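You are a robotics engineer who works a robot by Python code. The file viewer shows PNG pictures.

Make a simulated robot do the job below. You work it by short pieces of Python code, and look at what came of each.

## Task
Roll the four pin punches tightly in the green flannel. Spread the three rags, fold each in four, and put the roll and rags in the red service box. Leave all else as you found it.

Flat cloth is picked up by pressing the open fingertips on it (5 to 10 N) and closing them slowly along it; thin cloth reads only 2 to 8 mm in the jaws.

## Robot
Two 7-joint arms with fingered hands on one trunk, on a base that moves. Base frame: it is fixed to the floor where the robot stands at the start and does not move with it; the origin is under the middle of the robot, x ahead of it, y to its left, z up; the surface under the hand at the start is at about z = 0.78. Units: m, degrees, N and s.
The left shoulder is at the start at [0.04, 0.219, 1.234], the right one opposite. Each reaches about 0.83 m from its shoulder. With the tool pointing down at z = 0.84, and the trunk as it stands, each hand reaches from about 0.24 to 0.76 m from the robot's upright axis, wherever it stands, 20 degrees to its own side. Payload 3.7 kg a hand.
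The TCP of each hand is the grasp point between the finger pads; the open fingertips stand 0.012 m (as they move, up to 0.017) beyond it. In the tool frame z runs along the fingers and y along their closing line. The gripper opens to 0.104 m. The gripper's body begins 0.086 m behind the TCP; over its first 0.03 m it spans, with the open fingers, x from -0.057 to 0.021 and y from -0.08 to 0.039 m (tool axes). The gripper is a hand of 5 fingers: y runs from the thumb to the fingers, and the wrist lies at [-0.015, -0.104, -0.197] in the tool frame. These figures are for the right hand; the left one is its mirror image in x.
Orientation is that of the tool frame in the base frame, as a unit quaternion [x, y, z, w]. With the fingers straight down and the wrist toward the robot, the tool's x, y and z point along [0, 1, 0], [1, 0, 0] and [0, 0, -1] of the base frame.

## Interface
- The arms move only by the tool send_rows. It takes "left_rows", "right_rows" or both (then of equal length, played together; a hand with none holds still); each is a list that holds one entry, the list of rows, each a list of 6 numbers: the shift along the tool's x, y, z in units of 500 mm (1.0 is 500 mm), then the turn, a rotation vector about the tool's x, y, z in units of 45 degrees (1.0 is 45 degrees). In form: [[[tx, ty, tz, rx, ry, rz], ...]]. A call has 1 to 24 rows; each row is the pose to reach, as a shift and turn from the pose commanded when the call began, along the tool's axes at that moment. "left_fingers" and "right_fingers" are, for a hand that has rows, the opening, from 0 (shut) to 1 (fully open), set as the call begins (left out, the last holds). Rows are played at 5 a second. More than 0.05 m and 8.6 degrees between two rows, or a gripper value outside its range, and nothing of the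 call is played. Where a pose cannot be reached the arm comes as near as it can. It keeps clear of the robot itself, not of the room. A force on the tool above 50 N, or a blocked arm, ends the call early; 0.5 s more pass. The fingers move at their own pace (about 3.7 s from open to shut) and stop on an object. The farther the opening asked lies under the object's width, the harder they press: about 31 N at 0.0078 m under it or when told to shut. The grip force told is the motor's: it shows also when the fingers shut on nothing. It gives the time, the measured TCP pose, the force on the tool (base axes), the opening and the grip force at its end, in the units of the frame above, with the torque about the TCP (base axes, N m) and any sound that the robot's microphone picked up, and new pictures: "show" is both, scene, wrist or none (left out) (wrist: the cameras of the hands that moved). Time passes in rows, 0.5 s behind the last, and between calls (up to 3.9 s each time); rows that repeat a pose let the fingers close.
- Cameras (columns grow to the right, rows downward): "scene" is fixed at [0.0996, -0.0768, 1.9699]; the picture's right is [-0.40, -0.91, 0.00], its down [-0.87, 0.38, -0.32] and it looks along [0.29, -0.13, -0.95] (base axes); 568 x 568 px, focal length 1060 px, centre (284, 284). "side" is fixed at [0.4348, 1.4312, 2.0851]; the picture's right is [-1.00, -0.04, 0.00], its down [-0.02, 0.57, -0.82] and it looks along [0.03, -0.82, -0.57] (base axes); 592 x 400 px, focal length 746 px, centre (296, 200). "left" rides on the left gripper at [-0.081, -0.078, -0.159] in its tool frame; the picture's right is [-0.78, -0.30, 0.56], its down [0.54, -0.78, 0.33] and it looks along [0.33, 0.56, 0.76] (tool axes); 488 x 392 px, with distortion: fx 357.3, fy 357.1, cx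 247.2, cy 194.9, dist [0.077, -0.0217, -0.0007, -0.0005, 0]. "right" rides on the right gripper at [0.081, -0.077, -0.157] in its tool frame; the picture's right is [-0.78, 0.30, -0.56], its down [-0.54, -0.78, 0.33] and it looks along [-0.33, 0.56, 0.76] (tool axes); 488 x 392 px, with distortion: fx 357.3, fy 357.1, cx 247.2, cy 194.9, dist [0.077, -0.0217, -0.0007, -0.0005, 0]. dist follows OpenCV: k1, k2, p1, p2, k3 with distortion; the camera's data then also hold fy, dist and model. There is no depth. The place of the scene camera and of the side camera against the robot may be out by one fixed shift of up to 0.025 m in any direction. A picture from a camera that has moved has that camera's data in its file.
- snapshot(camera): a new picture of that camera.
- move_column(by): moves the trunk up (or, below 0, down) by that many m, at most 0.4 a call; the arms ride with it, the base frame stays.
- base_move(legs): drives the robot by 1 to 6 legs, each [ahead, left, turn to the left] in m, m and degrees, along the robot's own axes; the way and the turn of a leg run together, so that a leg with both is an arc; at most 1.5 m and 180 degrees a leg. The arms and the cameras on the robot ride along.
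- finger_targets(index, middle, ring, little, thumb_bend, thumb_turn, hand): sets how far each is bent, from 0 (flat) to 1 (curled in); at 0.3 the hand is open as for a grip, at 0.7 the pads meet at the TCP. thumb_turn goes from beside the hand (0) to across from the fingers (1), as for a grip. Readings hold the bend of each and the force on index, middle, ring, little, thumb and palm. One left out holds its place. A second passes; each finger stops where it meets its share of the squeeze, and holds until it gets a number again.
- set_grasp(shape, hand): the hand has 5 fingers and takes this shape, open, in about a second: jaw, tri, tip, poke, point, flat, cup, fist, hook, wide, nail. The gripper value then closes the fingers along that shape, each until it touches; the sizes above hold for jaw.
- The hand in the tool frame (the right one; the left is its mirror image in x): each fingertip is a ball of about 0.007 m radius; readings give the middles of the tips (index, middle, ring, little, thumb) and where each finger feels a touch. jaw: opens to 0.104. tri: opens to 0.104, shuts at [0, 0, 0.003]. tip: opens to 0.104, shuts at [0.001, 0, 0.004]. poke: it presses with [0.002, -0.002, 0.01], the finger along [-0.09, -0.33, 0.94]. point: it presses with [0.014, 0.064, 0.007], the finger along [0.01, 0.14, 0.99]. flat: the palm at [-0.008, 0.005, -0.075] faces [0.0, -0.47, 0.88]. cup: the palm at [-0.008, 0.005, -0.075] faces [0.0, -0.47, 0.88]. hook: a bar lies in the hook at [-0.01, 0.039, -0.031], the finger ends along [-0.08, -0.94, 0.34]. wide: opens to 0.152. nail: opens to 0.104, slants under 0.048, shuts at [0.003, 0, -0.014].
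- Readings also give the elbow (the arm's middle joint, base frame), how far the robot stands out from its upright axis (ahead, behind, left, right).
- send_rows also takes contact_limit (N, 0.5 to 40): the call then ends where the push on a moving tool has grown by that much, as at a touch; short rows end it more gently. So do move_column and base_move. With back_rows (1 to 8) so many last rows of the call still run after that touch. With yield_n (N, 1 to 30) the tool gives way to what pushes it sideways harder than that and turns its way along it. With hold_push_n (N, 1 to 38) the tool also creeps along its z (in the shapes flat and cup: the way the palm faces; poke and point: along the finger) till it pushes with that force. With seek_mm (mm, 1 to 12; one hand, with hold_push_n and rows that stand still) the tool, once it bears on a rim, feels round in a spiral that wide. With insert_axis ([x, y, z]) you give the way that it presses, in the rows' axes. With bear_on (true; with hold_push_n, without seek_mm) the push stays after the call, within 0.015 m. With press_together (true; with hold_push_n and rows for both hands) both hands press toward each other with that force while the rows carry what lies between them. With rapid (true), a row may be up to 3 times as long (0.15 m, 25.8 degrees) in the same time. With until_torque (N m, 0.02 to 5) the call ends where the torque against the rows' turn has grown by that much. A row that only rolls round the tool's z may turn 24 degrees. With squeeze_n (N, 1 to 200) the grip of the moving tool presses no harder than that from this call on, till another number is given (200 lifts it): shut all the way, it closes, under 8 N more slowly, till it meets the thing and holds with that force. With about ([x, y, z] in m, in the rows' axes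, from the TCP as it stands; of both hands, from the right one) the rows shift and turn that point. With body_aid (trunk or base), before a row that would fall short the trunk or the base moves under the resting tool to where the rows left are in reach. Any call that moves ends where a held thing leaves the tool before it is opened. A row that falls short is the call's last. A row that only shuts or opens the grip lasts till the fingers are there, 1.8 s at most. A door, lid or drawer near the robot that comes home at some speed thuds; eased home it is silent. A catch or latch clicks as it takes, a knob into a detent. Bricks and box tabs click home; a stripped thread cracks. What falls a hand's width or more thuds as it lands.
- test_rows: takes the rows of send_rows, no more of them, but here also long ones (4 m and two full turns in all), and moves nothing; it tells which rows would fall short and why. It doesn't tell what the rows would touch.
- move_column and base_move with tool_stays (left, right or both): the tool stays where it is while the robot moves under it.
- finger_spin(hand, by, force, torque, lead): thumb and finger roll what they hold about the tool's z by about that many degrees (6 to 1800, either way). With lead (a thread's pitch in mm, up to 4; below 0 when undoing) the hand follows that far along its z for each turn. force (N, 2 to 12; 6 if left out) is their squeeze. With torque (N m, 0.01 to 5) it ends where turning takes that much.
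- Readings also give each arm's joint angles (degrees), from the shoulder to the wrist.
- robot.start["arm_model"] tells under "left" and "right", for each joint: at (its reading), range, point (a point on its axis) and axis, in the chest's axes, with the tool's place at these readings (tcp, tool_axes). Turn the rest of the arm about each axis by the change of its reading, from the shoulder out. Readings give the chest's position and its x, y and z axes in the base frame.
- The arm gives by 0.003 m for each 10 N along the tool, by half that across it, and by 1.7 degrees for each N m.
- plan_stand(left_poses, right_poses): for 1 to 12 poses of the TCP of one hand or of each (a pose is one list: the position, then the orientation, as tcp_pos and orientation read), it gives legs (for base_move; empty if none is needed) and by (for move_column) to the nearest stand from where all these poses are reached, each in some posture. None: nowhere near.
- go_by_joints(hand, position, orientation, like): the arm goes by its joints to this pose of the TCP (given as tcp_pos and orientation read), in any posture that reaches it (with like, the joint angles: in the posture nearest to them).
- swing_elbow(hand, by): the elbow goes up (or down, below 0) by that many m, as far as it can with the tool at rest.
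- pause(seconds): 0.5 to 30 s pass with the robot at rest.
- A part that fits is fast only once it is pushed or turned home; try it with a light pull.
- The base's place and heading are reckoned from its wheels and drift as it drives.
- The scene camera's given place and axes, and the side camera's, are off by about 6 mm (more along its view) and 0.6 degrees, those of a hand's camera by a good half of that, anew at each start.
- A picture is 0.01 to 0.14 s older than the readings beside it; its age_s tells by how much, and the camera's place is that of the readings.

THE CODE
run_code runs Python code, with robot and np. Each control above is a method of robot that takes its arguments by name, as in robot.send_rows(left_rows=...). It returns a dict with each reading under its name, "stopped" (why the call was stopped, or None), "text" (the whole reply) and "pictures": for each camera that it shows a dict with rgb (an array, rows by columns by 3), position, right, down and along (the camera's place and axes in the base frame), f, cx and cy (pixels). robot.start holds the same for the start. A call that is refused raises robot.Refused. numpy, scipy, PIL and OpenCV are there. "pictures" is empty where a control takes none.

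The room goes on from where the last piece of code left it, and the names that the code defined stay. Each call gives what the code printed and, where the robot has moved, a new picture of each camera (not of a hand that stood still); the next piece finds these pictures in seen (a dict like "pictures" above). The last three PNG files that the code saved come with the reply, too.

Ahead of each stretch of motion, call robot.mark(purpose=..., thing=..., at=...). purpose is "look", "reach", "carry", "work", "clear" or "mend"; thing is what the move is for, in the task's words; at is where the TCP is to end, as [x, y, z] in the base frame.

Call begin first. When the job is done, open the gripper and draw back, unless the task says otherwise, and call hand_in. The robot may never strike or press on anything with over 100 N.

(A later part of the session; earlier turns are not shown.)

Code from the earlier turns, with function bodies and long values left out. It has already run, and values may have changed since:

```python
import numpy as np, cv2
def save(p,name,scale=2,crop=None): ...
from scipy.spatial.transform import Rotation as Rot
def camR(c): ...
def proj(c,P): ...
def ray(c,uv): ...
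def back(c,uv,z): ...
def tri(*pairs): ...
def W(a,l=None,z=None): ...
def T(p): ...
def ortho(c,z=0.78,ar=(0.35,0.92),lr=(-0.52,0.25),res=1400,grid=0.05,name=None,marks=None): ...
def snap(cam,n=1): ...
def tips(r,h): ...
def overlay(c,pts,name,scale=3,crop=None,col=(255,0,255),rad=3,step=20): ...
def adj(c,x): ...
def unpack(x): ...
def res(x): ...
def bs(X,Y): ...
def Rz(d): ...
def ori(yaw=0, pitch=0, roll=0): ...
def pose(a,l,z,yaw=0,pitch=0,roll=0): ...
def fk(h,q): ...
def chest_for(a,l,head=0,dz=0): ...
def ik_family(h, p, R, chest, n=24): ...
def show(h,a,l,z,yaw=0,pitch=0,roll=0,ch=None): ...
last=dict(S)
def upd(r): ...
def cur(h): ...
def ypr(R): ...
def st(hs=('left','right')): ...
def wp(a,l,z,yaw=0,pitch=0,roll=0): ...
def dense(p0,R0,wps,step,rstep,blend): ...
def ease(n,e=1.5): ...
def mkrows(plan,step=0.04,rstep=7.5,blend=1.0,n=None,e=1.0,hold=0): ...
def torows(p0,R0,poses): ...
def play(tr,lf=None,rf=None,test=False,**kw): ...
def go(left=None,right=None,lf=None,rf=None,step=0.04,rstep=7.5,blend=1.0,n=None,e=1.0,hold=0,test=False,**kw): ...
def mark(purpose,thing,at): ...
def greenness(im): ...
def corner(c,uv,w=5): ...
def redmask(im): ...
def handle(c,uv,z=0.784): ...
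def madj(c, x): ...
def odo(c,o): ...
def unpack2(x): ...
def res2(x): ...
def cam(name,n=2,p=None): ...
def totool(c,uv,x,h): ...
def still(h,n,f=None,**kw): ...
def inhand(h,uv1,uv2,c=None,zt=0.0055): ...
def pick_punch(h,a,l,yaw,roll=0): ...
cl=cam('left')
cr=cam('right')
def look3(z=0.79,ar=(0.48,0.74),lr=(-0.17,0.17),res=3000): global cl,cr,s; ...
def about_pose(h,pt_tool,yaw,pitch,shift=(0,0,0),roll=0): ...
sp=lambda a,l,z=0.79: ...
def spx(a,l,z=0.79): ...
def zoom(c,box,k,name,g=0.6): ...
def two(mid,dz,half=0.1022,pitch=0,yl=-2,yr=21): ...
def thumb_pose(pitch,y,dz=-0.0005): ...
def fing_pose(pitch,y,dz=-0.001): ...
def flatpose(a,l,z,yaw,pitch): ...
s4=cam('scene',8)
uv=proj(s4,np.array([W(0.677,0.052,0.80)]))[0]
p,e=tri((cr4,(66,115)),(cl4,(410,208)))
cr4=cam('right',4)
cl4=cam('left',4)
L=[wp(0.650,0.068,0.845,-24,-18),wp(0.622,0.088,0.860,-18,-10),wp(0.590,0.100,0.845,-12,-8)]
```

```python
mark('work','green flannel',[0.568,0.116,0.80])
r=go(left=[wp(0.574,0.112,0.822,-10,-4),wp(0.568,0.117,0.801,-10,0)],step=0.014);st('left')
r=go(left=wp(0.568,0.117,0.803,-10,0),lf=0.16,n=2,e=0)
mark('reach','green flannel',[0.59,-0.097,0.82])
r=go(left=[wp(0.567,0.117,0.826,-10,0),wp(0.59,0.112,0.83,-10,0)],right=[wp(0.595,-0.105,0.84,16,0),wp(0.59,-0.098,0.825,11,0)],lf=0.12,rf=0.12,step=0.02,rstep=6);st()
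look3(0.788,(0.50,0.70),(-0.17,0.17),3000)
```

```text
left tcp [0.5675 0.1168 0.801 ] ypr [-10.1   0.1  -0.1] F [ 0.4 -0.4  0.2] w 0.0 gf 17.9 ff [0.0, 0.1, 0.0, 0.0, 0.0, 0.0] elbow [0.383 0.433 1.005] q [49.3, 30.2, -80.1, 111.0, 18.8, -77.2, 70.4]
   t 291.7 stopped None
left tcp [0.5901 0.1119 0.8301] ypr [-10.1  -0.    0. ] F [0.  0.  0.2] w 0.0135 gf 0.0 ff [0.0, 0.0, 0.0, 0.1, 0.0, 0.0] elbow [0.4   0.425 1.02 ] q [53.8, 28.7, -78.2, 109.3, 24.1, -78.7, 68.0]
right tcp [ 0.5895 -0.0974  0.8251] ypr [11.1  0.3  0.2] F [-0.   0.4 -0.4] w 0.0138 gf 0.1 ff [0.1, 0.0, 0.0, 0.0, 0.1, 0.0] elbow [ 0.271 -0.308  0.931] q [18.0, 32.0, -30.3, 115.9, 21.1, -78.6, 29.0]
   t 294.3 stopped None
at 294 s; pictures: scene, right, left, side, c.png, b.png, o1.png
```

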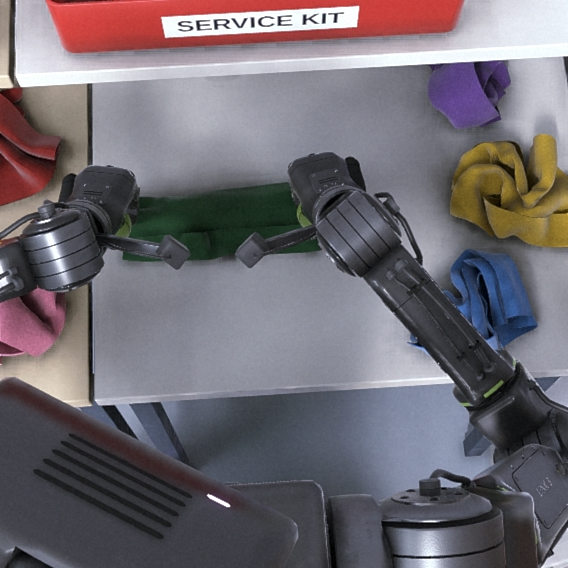

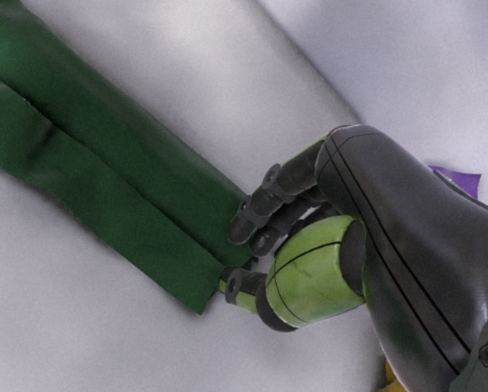

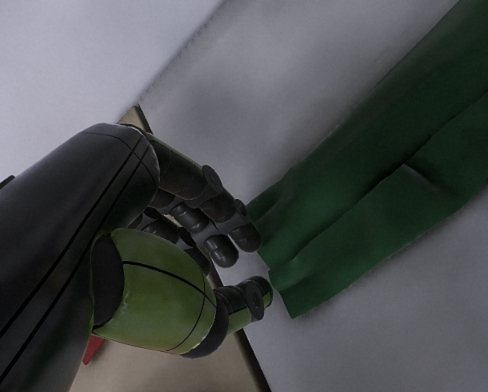

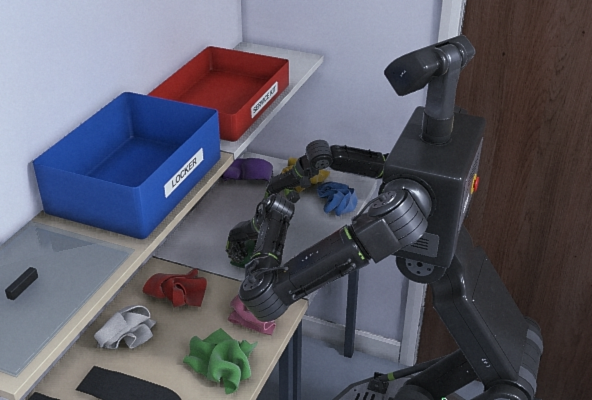

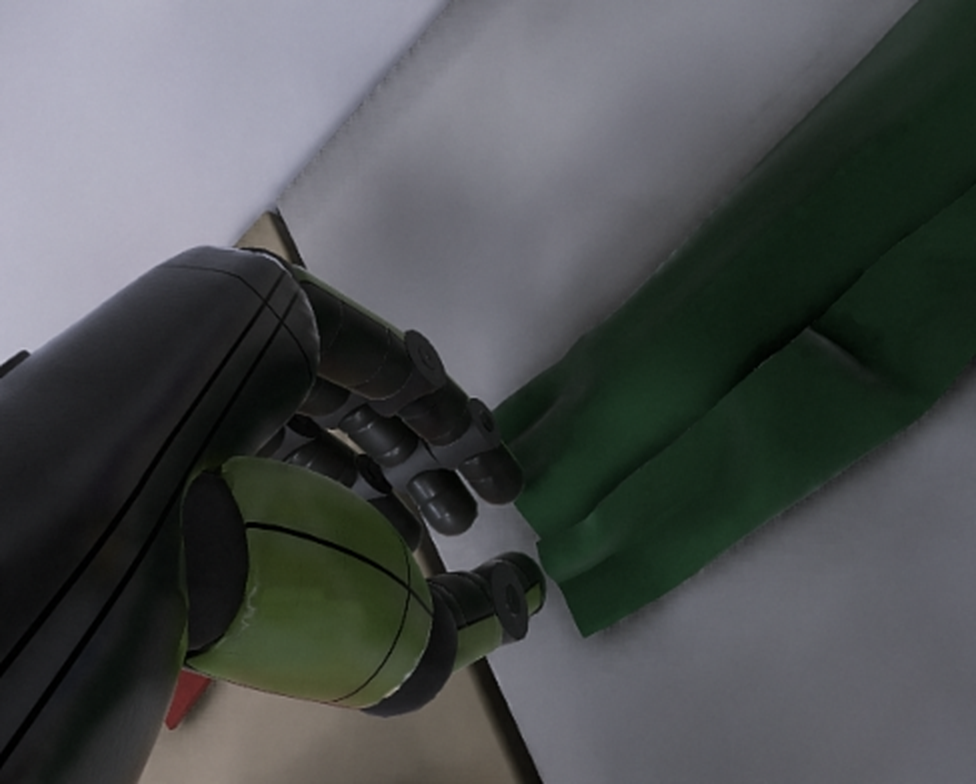

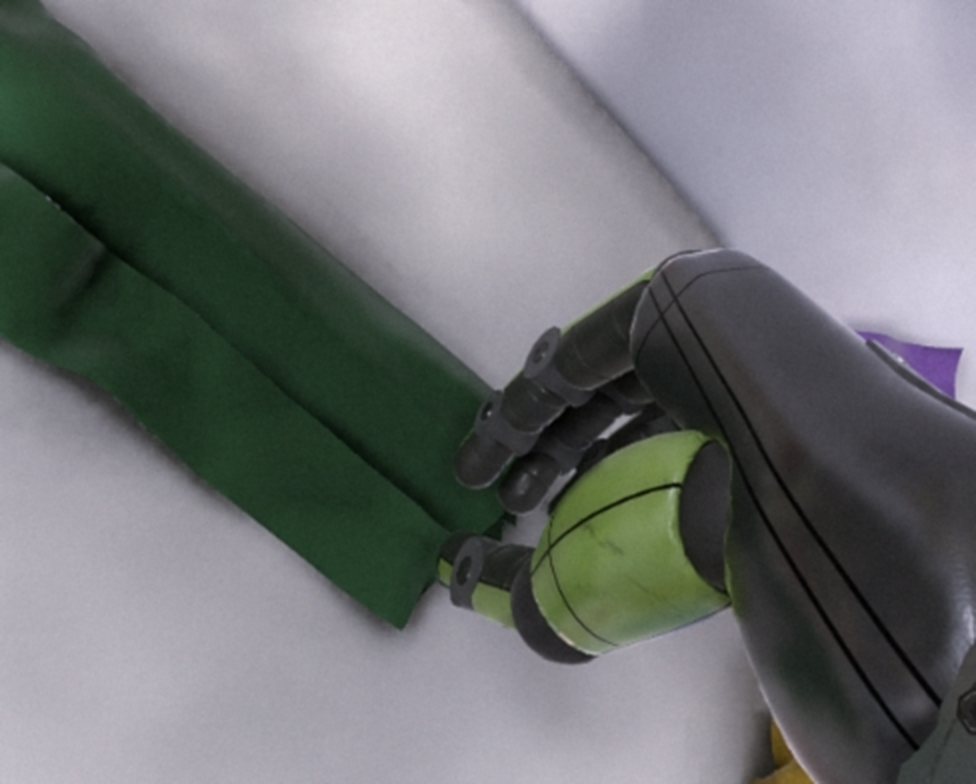

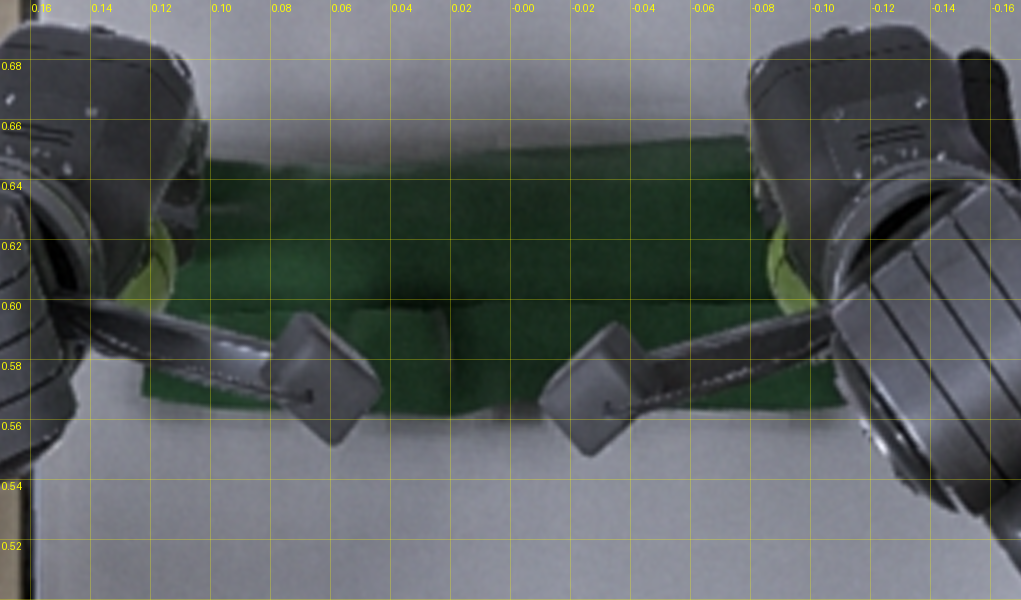

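```python
for uv in [(270,271),(292,317),(300,247),(340,210)]: print('L',uv,T(back(cl,uv,0.785)).round(3))
for uv in [(201,314),(220,265),(190,235),(250,258)]: print('R',uv,T(back(cr,uv,0.785)).round(3))
mark('work','green flannel',[0.572,-0.105,0.79])
r=go(left=[wp(0.599,0.106,0.812,-8,0),wp(0.599,0.106,0.7975,-8,0)],right=[wp(0.600,-0.100,0.807,8,0),wp(0.600,-0.100,0.7925,8,0)],lf=0.08,rf=0.08,step=0.008,e=0)
r=still(['left','right'],3,None,hold_push_n=4);st()
look3(0.785,(0.50,0.70),(-0.17,0.17),3000)
for h in ('left','right'): print(T(tips(last,h).T).T.round(4)[[0,1,4]],T(last[h+'_torque']).round(3))
```

```text
L (270, 271) [0.6   0.119 0.785]
L (292, 317) [0.569 0.121 0.785]
L (300, 247) [0.6   0.094 0.785]
L (340, 210) [0.601 0.06  0.785]
R (201, 314) [ 0.565 -0.111  0.785]
R (220, 265) [ 0.597 -0.105  0.785]
R (190, 235) [ 0.599 -0.078  0.785]
R (250, 258) [ 0.616 -0.122  0.785]
left tcp [0.5996 0.1063 0.7964] ypr [-7.7  0.3 -0. ] F [-0.2 -0.7  3.8] w 0.0086 gf 0.0 ff [0.0, 0.0, 0.0, 0.0, 0.1, 0.1] elbow [0.396 0.412 1.004] q [50.9, 26.0, -79.2, 103.2, 19.7, -75.7, 69.9]
right tcp [ 0.6    -0.1011  0.7908] ypr [ 7.8  0.  -0.2] F [-0.4  0.   2.3] w 0.0073 gf 0.0 ff [0.1, 0.1, 0.0, 0.1, 0.0, 0.1] elbow [ 0.266 -0.298  0.923] q [16.6, 29.9, -31.3, 109.9, 16.7, -74.2, 30.5]
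   t 296.7 stopped None
[[0.6099 0.0981 0.7926]
 [0.6117 0.1152 0.7936]
 [0.5869 0.1069 0.7932]] [-0.017 -0.07   0.01 ]
[[ 0.6105 -0.0939  0.787 ]
 [ 0.6125 -0.1105  0.787 ]
 [ 0.5886 -0.1028  0.7882]] [-0.04  -0.036 -0.03 ]
at 297 s; pictures: scene, right, left, side, c.png, b.png, o1.png
```

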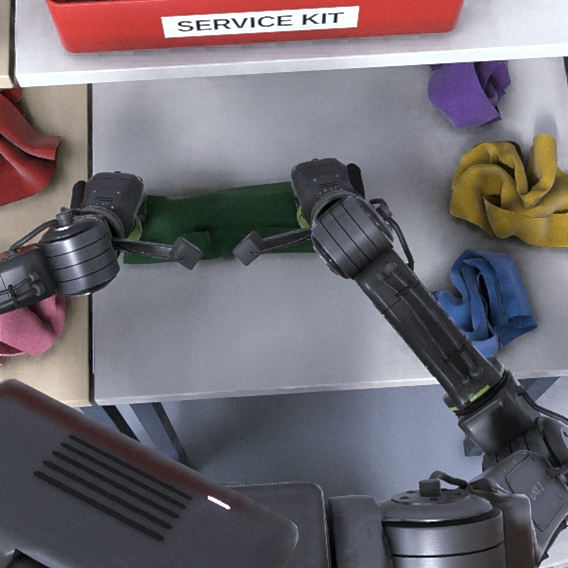

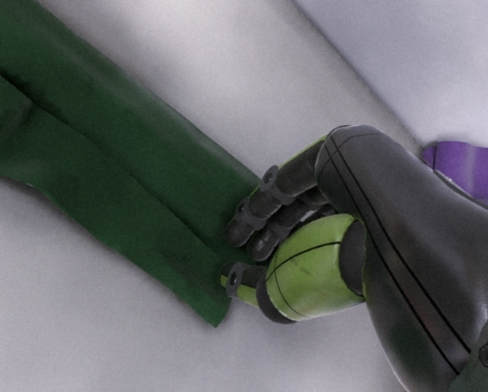

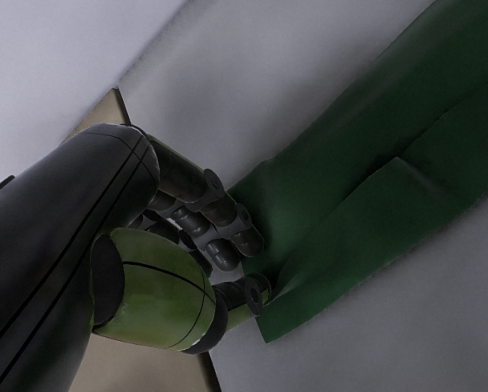

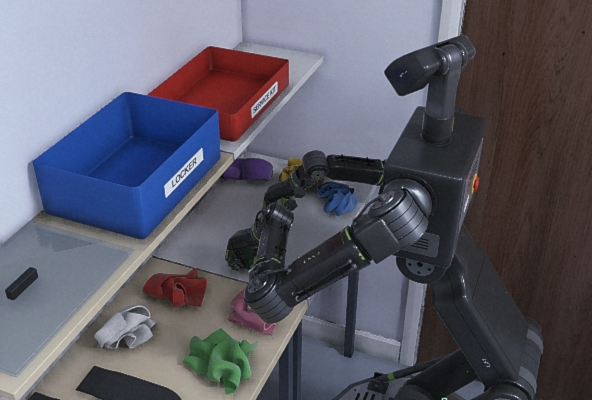

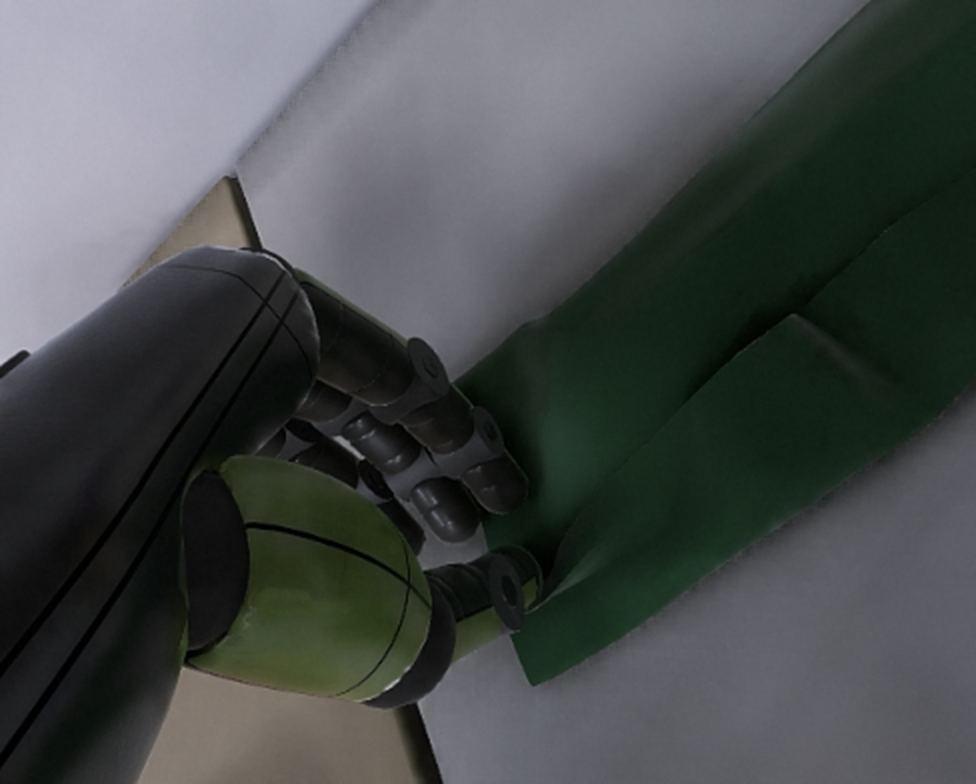

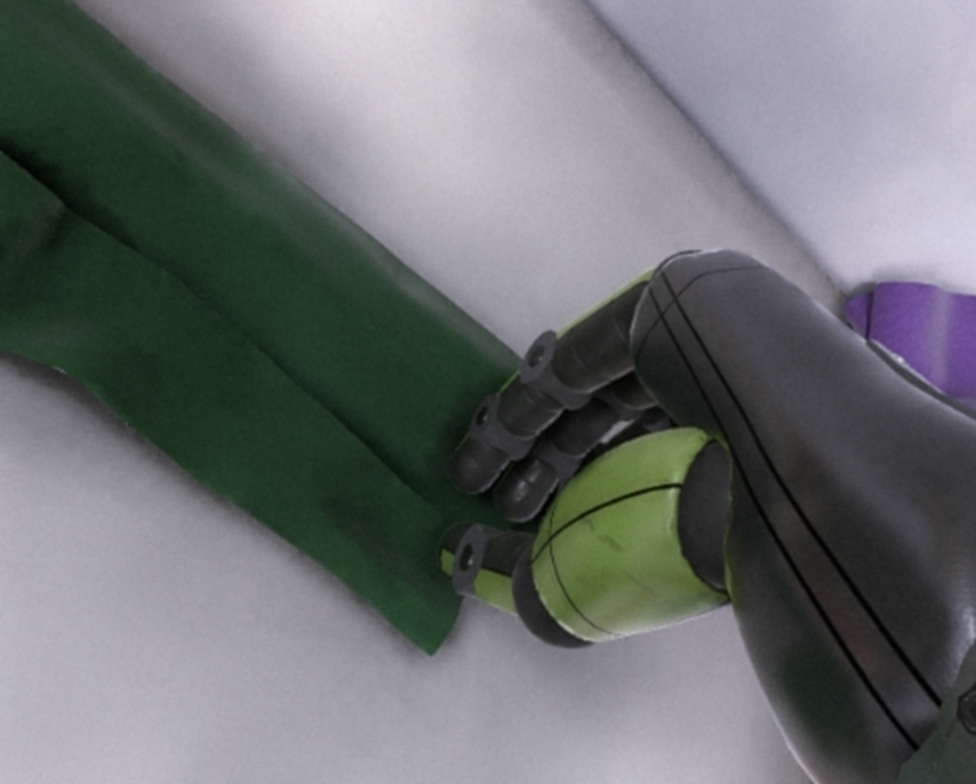

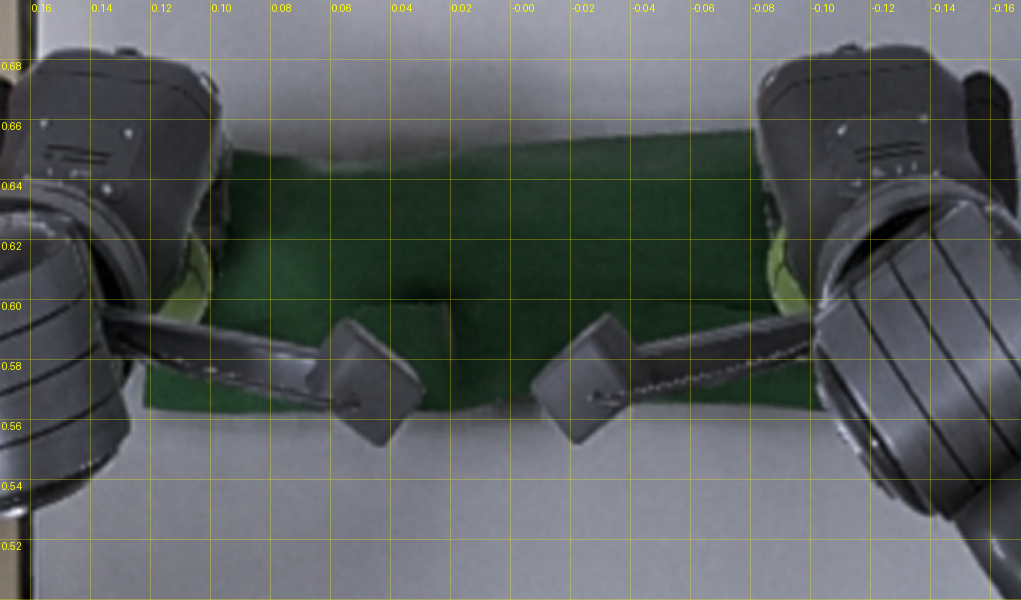

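```python
import inspect
print(st('left'),st('right'))
look3(0.785,(0.48,0.72),(-0.18,0.18))
```

```text
left tcp [0.5996 0.1063 0.7964] ypr [-7.7  0.3 -0. ] F [-0.2 -0.7  3.8] w 0.0086 gf 0.0 ff [0.0, 0.0, 0.0, 0.0, 0.1, 0.1] elbow [0.396 0.412 1.004] q [50.9, 26.0, -79.2, 103.2, 19.7, -75.7, 69.9]
   t 296.7 stopped None
right tcp [ 0.6    -0.1011  0.7908] ypr [ 7.8  0.  -0.2] F [-0.4  0.   2.3] w 0.0073 gf 0.0 ff [0.1, 0.1, 0.0, 0.1, 0.0, 0.1] elbow [ 0.266 -0.298  0.923] q [16.6, 29.9, -31.3, 109.9, 16.7, -74.2, 30.5]
   t 296.7 stopped None
None None
at 297 s; pictures: c.png, b.png, o1.png
```

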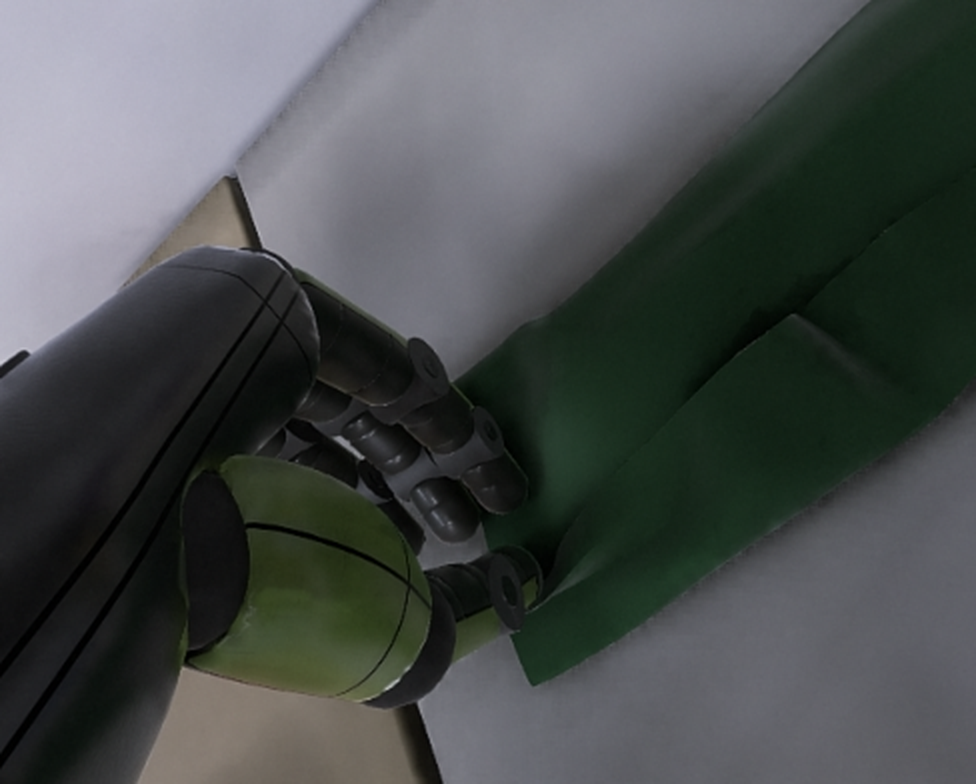

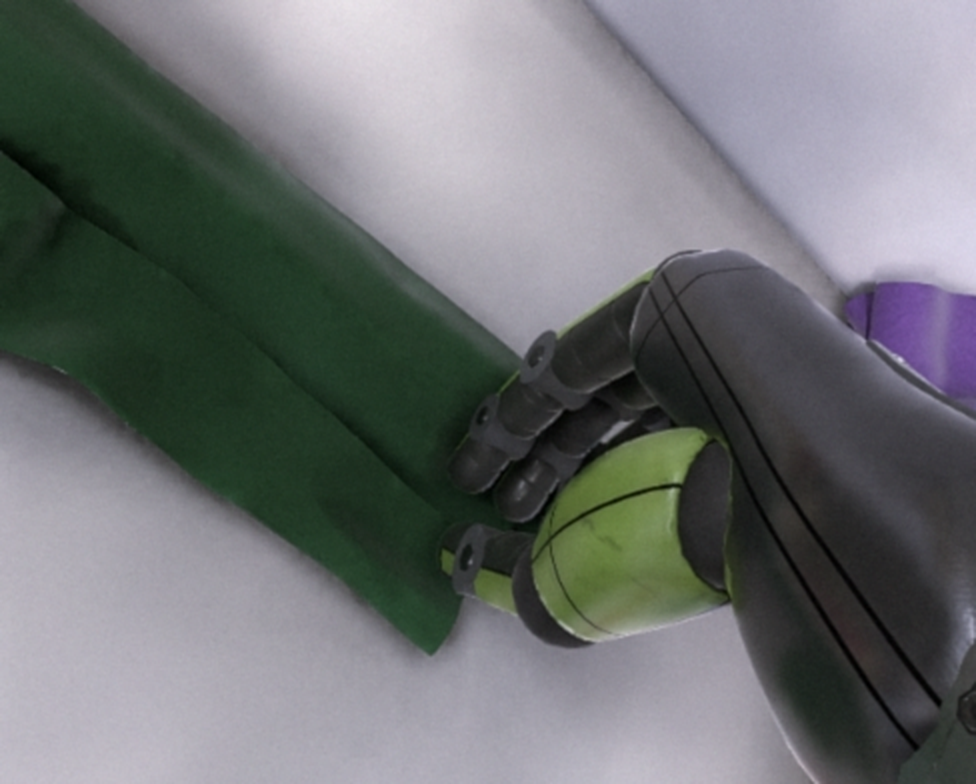

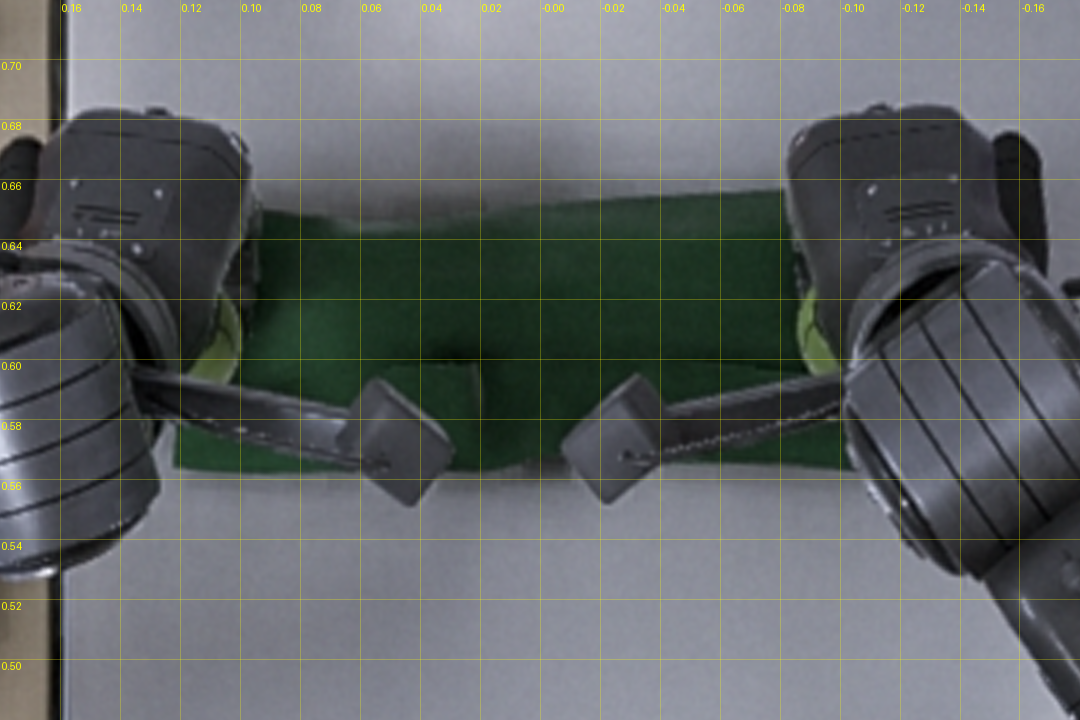

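```python
mark('work','green flannel',[0.572,0.106,0.796])
rows=[[0,0,0,0,0,0]]*0
def pitchrows(deg,n):
    # pitch + about tool x
    p,R=cur('left');Rn=ori(ypr(R)[0],ypr(R)[1]+deg,0)
    rv=Rot.from_matrix(R.T@Rn).as_rotvec(degrees=True)/45
    return [[0,0,0]+list(rv*min(1,(i+1)/2)) for i in range(n)]
rr=pitchrows(2.0,3);print(rr)
r=upd(robot.send_rows(left_rows=[rr],right_rows=[rr],hold_push_n=6));st('left');st('right')
rows=[[0,-0.0285*min(1,(i+1)/10)/0.5,0,0,0,0] for i in range(11)]
r=upd(robot.send_rows(left_rows=[rows],right_rows=[rows],left_fingers=0.63,right_fingers=0.63,hold_push_n=5));st('left');st('right')
look3(0.785,(0.48,0.72),(-0.18,0.18))
```

```text
[[0, 0, 0, np.float64(-0.022716571763943785), np.float64(0.00021878887715569027), np.float64(7.257634110215836e-05)], [0, 0, 0, np.float64(-0.04543314352788757), np.float64(0.00043757775431138053), np.float64(0.00014515268220431673)], [0, 0, 0, np.float64(-0.04543314352788757), np.float64(0.00043757775431138053), np.float64(0.00014515268220431673)]]
left tcp [0.5995 0.1059 0.7957] ypr [-7.8  2.6 -0.2] F [-0.8 -0.7  5.5] w 0.0081 gf 0.1 ff [0.1, 0.0, 0.0, 0.1, 0.0, 0.0] elbow [0.392 0.414 1.001] q [50.0, 26.4, -79.6, 103.9, 16.6, -74.9, 71.2]
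   t 297.8 stopped None
right tcp [ 0.6002 -0.1003  0.7906] ypr [ 7.8  1.9 -0.4] F [-1.1  0.4  5.8] w 0.0083 gf 0.1 ff [0.0, 0.1, 0.0, 0.0, 0.1, 0.1] elbow [ 0.261 -0.299  0.921] q [15.5, 29.9, -31.3, 110.5, 14.7, -72.3, 31.1]
   t 297.8 stopped None
left tcp [0.5724 0.1099 0.7938] ypr [-7.7  2.2 -0.1] F [1.5 0.1 6.1] w 0.033 gf 1.0 ff [0.0, 0.1, 0.1, 0.0, 0.0, 0.1] elbow [0.381 0.422 0.994] q [47.7, 28.2, -80.1, 109.3, 14.3, -77.9, 73.1]
   t 300.5 stopped None
right tcp [ 0.5723 -0.1041  0.7897] ypr [ 7.8  1.7 -0.3] F [1.3 0.5 3. ] w 0.0663 gf 0.1 ff [0.0, 0.0, 0.0, 0.1, 3.4, 0.0] elbow [ 0.239 -0.309  0.921] q [11.0, 32.1, -30.6, 116.0, 13.7, -73.1, 32.8]
   t 300.5 stopped None
at 300 s; pictures: scene, right, left, side, c.png, b.png, o1.png
```

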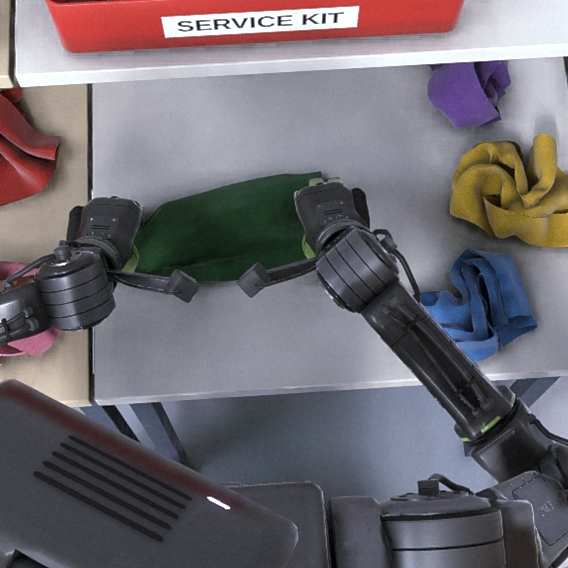

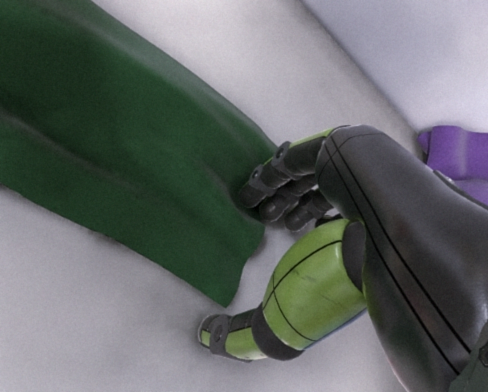

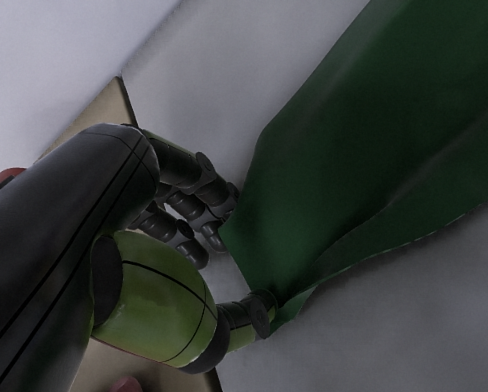

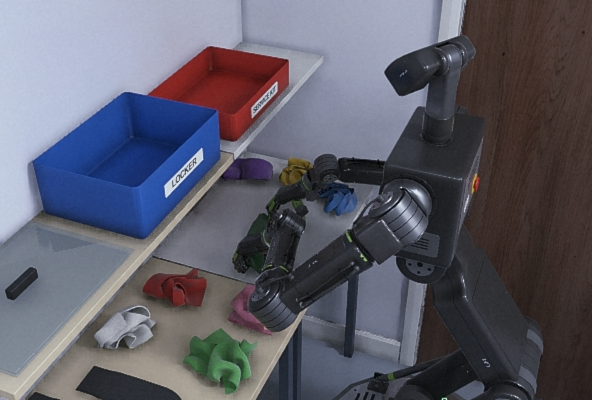

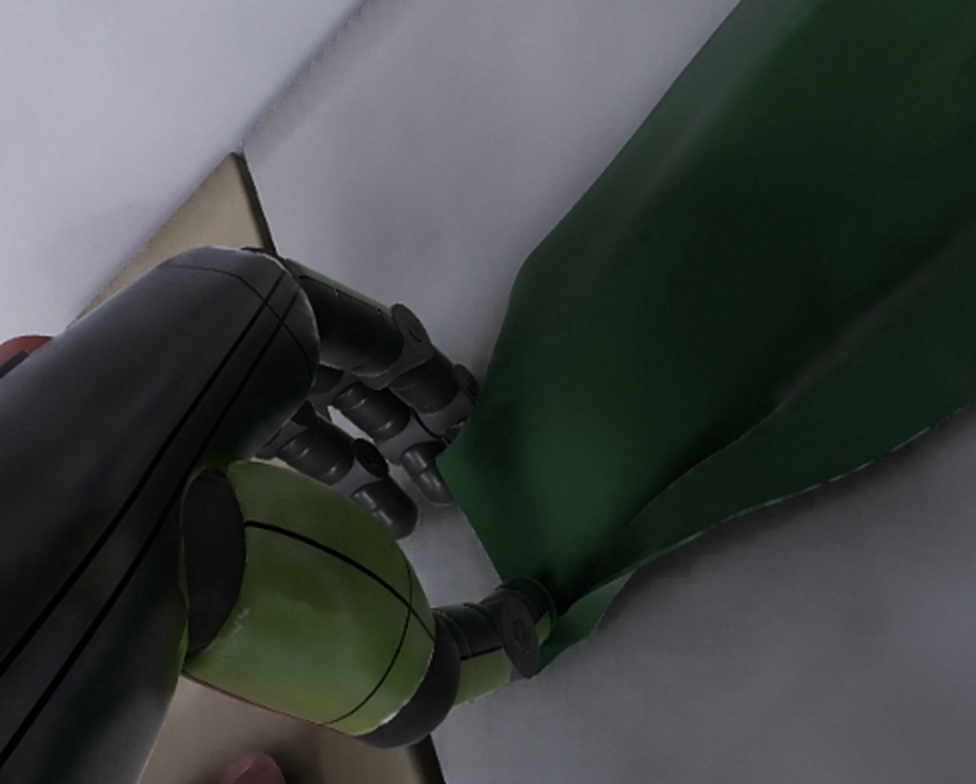

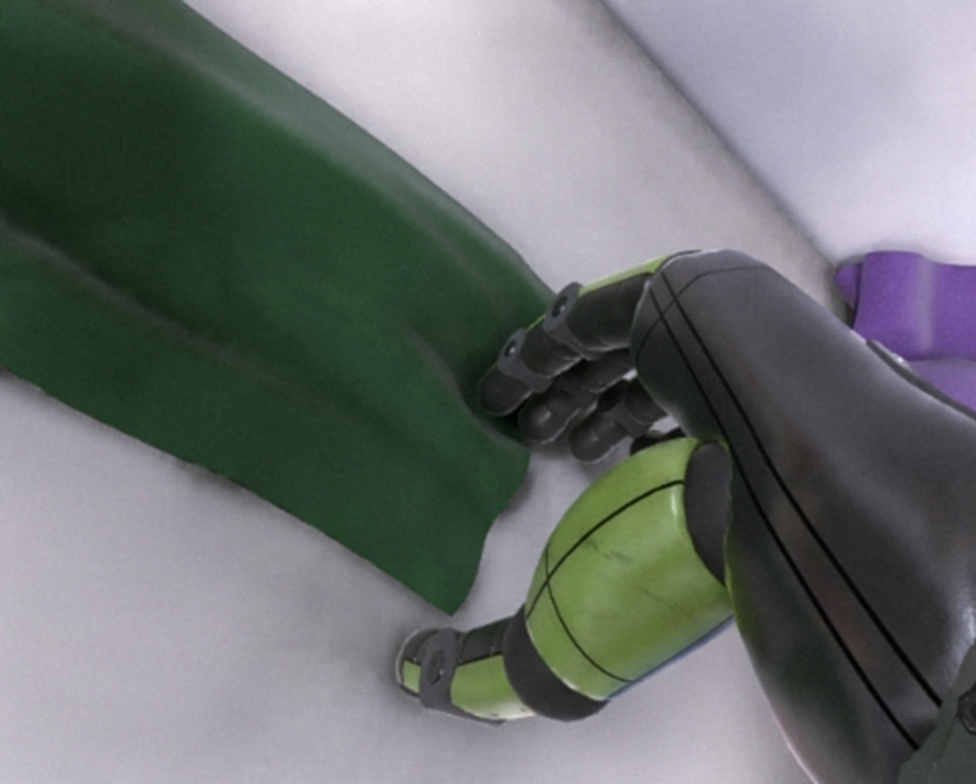

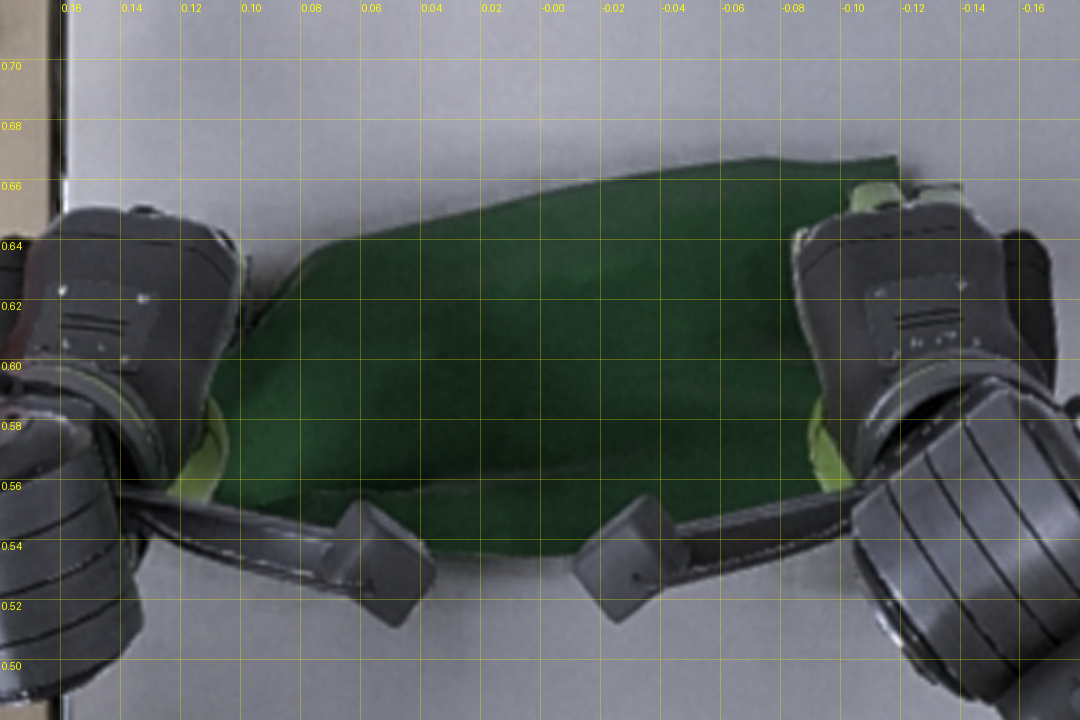

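```python
mark('clear','green flannel',[0.56,0.15,0.86])
r=go(left=[wp(0.5724,0.113,0.806,-8,2)+(0.006,),wp(0.57,0.135,0.83,-10,2),wp(0.56,0.16,0.87,-15,0)],right=[wp(0.5723,-0.105,0.803,8,2)+(0.006,),wp(0.572,-0.12,0.825,8,2),wp(0.57,-0.135,0.85,10,0)],lf=0.36,rf=0.63)
st('left');st('right')
look3(0.785,(0.48,0.72),(-0.18,0.18))
```

```text
left tcp [0.5583 0.1597 0.8673] ypr [-15.1  -0.    0.4] F [-0.1 -0.1  0. ] w 0.0372 gf 0.1 ff [0.0, 0.1, 0.2, 0.1, 0.0, 0.0] elbow [0.375 0.481 1.044] q [54.8, 40.5, -75.5, 122.6, 29.8, -78.7, 63.3]
   t 302.3 stopped None
right tcp [ 0.5693 -0.1357  0.8479] ypr [10.   0.3  0. ] F [ 0.1  0.4 -0.3] w 0.0645 gf 0.1 ff [0.0, 0.0, 0.1, 0.0, 0.0, 0.0] elbow [ 0.251 -0.341  0.946] q [14.5, 38.7, -24.6, 122.4, 26.2, -80.1, 29.4]
   t 302.3 stopped None
at 302 s; pictures: scene, right, left, side, c.png, b.png, o1.png
```

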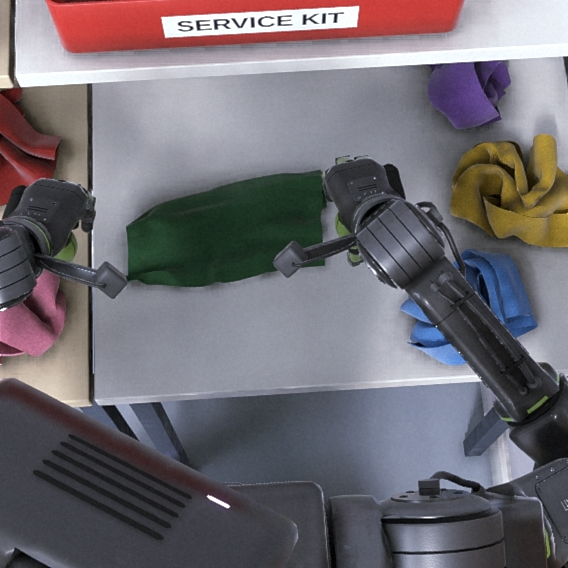

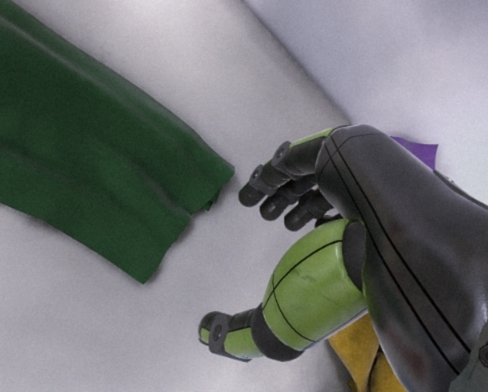

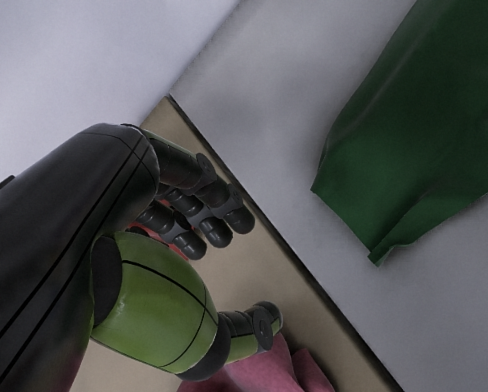

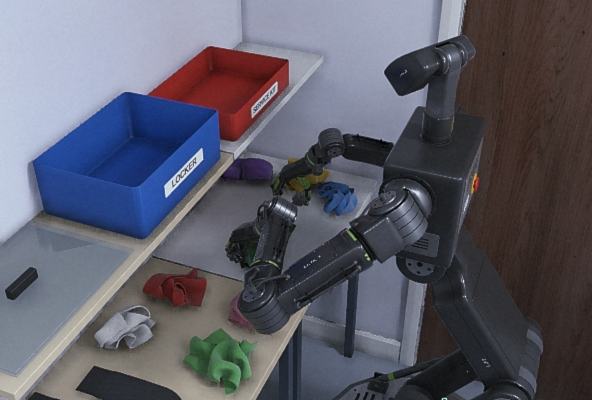

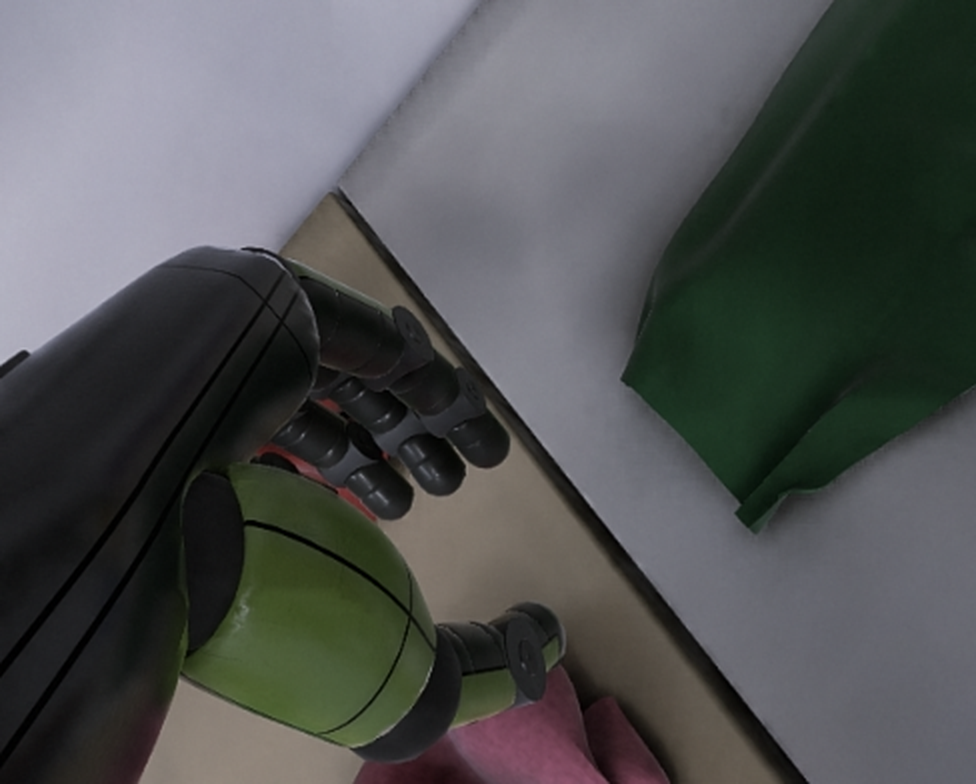

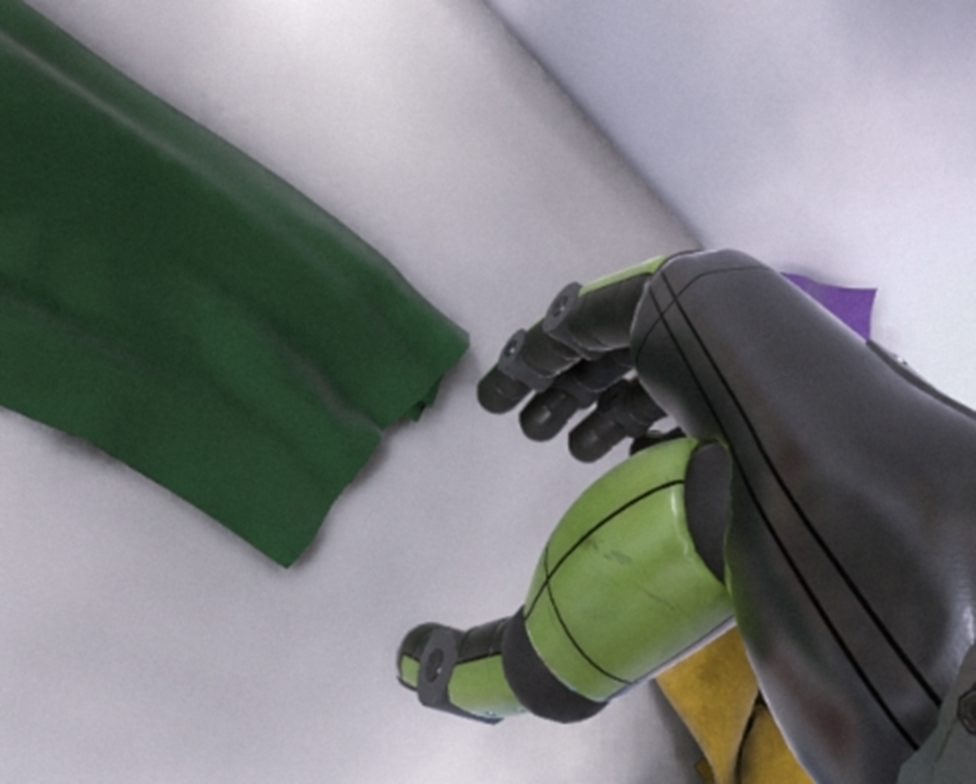

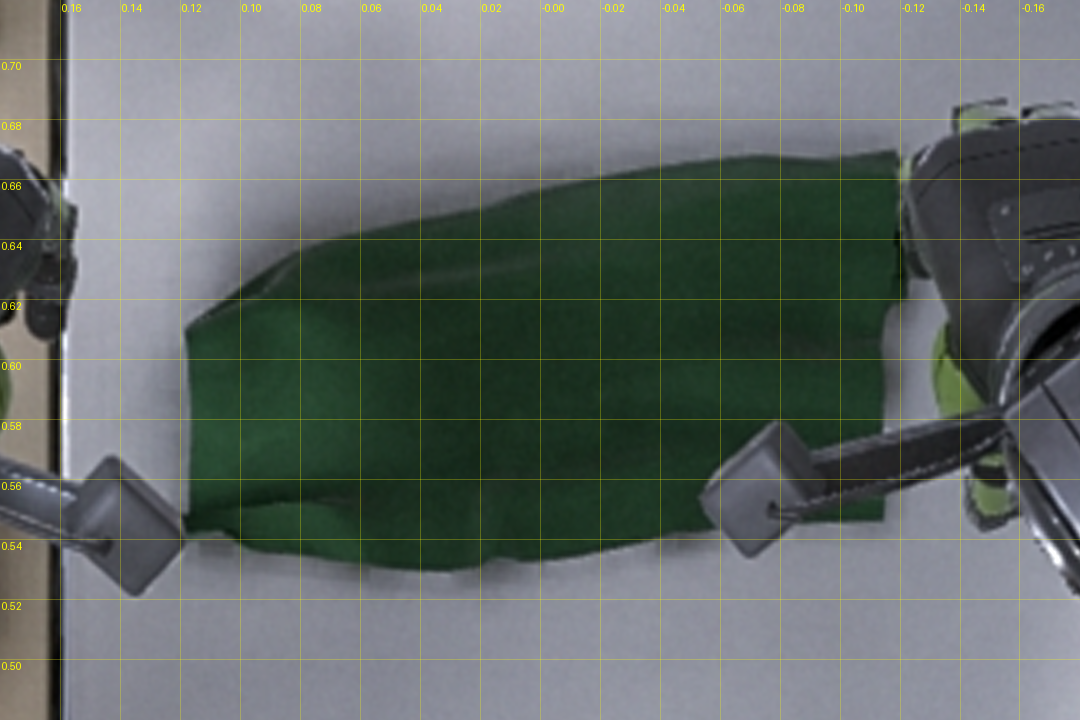

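```python
cl=cam('left',6);cr=cam('right',6);s=cam('scene',6);sd=cam('side',6)
zoom(cl,(280,0,488,290),4,'c.png',0.6)
zoom(cr,(0,0,260,300),4,'b.png',0.6)
zoom(s,(110,150,350,310),5,'o1.png',0.6)
```

```text
at 302 s; pictures: c.png, b.png, o1.png
```

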